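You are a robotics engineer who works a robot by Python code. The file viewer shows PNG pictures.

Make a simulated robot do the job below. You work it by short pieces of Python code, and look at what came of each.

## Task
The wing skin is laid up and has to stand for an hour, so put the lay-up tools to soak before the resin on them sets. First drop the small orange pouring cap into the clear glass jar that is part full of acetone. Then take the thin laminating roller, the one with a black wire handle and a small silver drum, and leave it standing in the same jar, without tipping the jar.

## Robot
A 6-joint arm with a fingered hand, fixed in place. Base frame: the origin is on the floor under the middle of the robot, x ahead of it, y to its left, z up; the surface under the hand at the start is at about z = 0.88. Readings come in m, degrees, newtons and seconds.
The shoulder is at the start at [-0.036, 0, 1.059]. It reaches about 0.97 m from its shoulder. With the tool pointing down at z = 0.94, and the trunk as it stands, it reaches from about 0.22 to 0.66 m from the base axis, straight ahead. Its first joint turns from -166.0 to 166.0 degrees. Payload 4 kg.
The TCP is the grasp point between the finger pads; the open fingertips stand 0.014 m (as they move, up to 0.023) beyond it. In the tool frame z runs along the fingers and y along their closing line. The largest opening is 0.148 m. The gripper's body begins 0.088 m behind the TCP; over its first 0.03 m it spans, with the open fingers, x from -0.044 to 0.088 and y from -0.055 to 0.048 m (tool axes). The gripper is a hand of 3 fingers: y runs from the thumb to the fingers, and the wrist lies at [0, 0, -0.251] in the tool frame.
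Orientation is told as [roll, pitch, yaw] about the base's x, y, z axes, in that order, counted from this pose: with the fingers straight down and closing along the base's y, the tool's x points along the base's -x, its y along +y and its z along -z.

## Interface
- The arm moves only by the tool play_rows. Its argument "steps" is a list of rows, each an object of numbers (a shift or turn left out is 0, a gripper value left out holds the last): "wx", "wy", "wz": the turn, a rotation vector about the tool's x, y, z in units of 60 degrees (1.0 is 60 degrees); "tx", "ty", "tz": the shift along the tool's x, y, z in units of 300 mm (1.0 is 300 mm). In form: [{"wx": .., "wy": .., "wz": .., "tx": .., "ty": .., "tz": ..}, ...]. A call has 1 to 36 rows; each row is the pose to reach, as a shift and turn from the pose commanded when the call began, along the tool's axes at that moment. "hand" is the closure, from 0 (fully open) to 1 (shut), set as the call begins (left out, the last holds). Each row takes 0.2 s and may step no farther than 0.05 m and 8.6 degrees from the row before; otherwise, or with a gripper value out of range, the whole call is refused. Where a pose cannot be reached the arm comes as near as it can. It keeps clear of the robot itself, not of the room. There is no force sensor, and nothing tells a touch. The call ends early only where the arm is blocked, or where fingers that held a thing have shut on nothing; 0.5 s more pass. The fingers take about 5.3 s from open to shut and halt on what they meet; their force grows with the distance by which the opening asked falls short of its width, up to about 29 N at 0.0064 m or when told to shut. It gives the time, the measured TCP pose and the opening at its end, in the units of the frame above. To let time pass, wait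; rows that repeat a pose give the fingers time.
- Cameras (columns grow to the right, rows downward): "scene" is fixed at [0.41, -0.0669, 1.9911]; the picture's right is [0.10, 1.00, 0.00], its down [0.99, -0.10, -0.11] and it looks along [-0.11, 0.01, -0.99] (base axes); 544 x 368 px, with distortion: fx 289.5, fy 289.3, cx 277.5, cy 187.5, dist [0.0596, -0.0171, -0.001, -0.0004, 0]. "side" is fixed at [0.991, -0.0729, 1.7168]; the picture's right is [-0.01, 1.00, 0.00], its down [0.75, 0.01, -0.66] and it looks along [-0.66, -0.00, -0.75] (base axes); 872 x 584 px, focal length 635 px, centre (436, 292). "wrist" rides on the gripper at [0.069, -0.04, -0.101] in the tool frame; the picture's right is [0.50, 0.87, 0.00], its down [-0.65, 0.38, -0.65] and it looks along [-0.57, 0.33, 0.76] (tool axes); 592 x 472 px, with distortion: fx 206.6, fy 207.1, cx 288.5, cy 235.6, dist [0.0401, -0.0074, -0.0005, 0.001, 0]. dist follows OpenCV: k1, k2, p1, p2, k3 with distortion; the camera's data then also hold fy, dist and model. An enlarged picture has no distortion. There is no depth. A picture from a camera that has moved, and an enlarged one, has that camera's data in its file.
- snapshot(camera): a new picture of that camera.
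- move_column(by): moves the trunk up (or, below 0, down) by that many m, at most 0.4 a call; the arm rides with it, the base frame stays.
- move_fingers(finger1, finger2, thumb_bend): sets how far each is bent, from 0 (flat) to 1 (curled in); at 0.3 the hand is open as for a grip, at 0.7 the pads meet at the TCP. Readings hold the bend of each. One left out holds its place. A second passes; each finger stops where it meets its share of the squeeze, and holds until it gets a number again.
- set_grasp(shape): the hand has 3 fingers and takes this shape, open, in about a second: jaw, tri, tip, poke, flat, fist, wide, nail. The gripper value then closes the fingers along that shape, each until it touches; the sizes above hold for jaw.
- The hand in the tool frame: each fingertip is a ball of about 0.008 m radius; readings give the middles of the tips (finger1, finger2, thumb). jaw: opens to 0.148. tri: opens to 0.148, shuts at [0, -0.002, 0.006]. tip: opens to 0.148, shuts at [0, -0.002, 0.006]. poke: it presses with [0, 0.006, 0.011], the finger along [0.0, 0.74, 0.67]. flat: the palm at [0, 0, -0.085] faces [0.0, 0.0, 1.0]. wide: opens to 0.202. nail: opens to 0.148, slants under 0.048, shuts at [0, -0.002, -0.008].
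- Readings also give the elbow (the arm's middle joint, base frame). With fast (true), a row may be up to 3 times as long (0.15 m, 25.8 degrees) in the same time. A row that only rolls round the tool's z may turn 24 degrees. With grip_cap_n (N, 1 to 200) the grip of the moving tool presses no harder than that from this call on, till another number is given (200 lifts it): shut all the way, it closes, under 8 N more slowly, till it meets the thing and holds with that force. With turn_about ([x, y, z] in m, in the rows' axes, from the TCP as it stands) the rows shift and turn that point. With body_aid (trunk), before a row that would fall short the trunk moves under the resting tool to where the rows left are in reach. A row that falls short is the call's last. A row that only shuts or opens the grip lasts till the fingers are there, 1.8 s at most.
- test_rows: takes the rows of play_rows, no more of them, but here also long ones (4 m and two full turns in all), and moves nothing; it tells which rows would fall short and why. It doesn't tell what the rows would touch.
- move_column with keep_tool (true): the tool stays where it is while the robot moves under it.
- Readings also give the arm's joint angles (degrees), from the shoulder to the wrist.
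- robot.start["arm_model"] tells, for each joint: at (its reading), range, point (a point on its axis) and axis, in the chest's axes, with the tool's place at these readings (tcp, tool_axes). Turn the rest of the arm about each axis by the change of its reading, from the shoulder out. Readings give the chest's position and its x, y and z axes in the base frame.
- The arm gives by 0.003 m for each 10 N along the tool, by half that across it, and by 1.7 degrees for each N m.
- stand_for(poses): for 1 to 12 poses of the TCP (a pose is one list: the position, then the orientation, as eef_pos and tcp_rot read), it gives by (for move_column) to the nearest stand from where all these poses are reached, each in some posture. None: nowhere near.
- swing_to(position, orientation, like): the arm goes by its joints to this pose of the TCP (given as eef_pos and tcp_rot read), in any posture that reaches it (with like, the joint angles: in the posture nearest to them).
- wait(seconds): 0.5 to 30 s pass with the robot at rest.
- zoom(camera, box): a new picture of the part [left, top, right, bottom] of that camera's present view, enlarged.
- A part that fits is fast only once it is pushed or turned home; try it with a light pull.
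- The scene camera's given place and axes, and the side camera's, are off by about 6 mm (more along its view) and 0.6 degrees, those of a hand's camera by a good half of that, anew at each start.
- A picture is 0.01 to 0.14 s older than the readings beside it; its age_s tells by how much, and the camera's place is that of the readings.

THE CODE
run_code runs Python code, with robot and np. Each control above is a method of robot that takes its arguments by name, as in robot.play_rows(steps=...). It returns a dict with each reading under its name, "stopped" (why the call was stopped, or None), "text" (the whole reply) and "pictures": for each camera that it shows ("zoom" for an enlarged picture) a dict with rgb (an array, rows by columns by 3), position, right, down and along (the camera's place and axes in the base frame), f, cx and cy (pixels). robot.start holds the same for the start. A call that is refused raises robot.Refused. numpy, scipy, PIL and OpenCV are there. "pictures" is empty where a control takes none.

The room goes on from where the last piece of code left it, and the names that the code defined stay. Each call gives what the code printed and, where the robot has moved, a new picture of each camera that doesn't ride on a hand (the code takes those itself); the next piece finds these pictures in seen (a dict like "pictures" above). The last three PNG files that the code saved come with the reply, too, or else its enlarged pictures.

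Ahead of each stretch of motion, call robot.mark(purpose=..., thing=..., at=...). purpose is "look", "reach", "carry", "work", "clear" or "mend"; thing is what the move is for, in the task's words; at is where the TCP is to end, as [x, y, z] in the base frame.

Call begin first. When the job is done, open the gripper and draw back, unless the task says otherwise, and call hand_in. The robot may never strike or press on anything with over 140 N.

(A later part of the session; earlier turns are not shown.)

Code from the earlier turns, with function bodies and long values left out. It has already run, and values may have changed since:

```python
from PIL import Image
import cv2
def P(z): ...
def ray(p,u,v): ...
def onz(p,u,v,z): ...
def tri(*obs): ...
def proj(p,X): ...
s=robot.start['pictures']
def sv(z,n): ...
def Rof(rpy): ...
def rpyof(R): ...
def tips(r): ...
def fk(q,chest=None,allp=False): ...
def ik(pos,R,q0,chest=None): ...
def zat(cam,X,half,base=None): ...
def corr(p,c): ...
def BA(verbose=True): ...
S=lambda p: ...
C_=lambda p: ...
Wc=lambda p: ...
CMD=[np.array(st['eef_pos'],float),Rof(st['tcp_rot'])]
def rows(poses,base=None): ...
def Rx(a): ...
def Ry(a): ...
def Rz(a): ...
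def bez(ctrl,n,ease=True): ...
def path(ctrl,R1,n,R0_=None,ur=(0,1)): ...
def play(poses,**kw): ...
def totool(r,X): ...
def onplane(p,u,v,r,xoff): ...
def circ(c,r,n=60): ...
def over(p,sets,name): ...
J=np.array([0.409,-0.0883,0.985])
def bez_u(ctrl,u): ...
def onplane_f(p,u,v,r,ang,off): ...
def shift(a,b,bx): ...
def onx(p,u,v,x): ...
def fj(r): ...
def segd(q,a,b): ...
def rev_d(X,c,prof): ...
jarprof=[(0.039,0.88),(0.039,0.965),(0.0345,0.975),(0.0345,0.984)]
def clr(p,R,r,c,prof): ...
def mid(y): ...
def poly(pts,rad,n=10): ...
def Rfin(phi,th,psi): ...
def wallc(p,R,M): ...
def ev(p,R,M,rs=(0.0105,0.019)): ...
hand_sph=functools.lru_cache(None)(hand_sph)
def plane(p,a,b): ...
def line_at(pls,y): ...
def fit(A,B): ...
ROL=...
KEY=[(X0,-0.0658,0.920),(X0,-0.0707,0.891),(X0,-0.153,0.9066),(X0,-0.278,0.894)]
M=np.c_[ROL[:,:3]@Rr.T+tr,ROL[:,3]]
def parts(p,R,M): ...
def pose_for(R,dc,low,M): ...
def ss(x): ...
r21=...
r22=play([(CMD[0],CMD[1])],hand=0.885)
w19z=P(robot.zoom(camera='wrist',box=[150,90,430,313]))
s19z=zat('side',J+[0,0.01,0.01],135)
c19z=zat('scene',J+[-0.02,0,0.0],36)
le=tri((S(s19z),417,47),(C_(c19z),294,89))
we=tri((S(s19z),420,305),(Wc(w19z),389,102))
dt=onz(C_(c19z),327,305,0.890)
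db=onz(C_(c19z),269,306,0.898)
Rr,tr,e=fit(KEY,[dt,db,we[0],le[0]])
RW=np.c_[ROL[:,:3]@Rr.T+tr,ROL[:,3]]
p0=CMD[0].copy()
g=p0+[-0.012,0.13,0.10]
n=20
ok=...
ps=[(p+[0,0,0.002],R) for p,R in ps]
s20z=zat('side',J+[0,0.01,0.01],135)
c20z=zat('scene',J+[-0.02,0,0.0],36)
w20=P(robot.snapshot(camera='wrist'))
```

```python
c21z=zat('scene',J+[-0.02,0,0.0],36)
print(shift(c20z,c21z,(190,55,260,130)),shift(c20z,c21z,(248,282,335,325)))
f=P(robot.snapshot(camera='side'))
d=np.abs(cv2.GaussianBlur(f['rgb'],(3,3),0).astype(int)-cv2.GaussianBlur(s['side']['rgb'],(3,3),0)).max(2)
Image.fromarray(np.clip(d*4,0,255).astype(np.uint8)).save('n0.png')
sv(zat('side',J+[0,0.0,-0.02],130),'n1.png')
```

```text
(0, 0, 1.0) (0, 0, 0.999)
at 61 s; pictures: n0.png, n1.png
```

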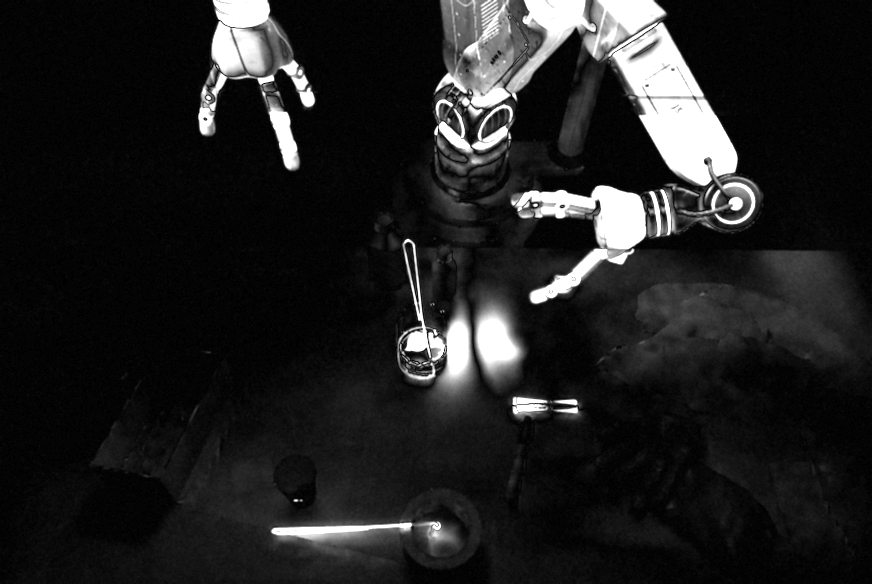

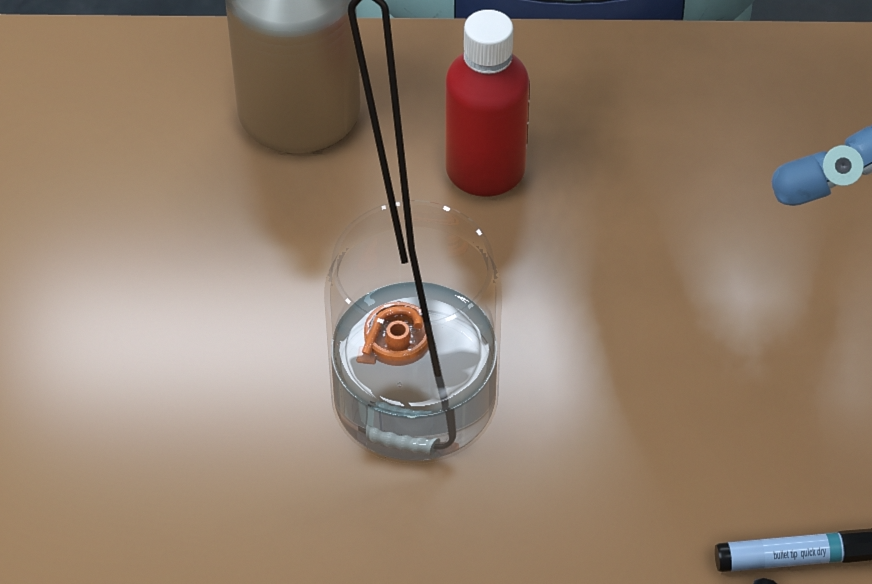

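Request:
hand_in()

```text
Handed in.
```

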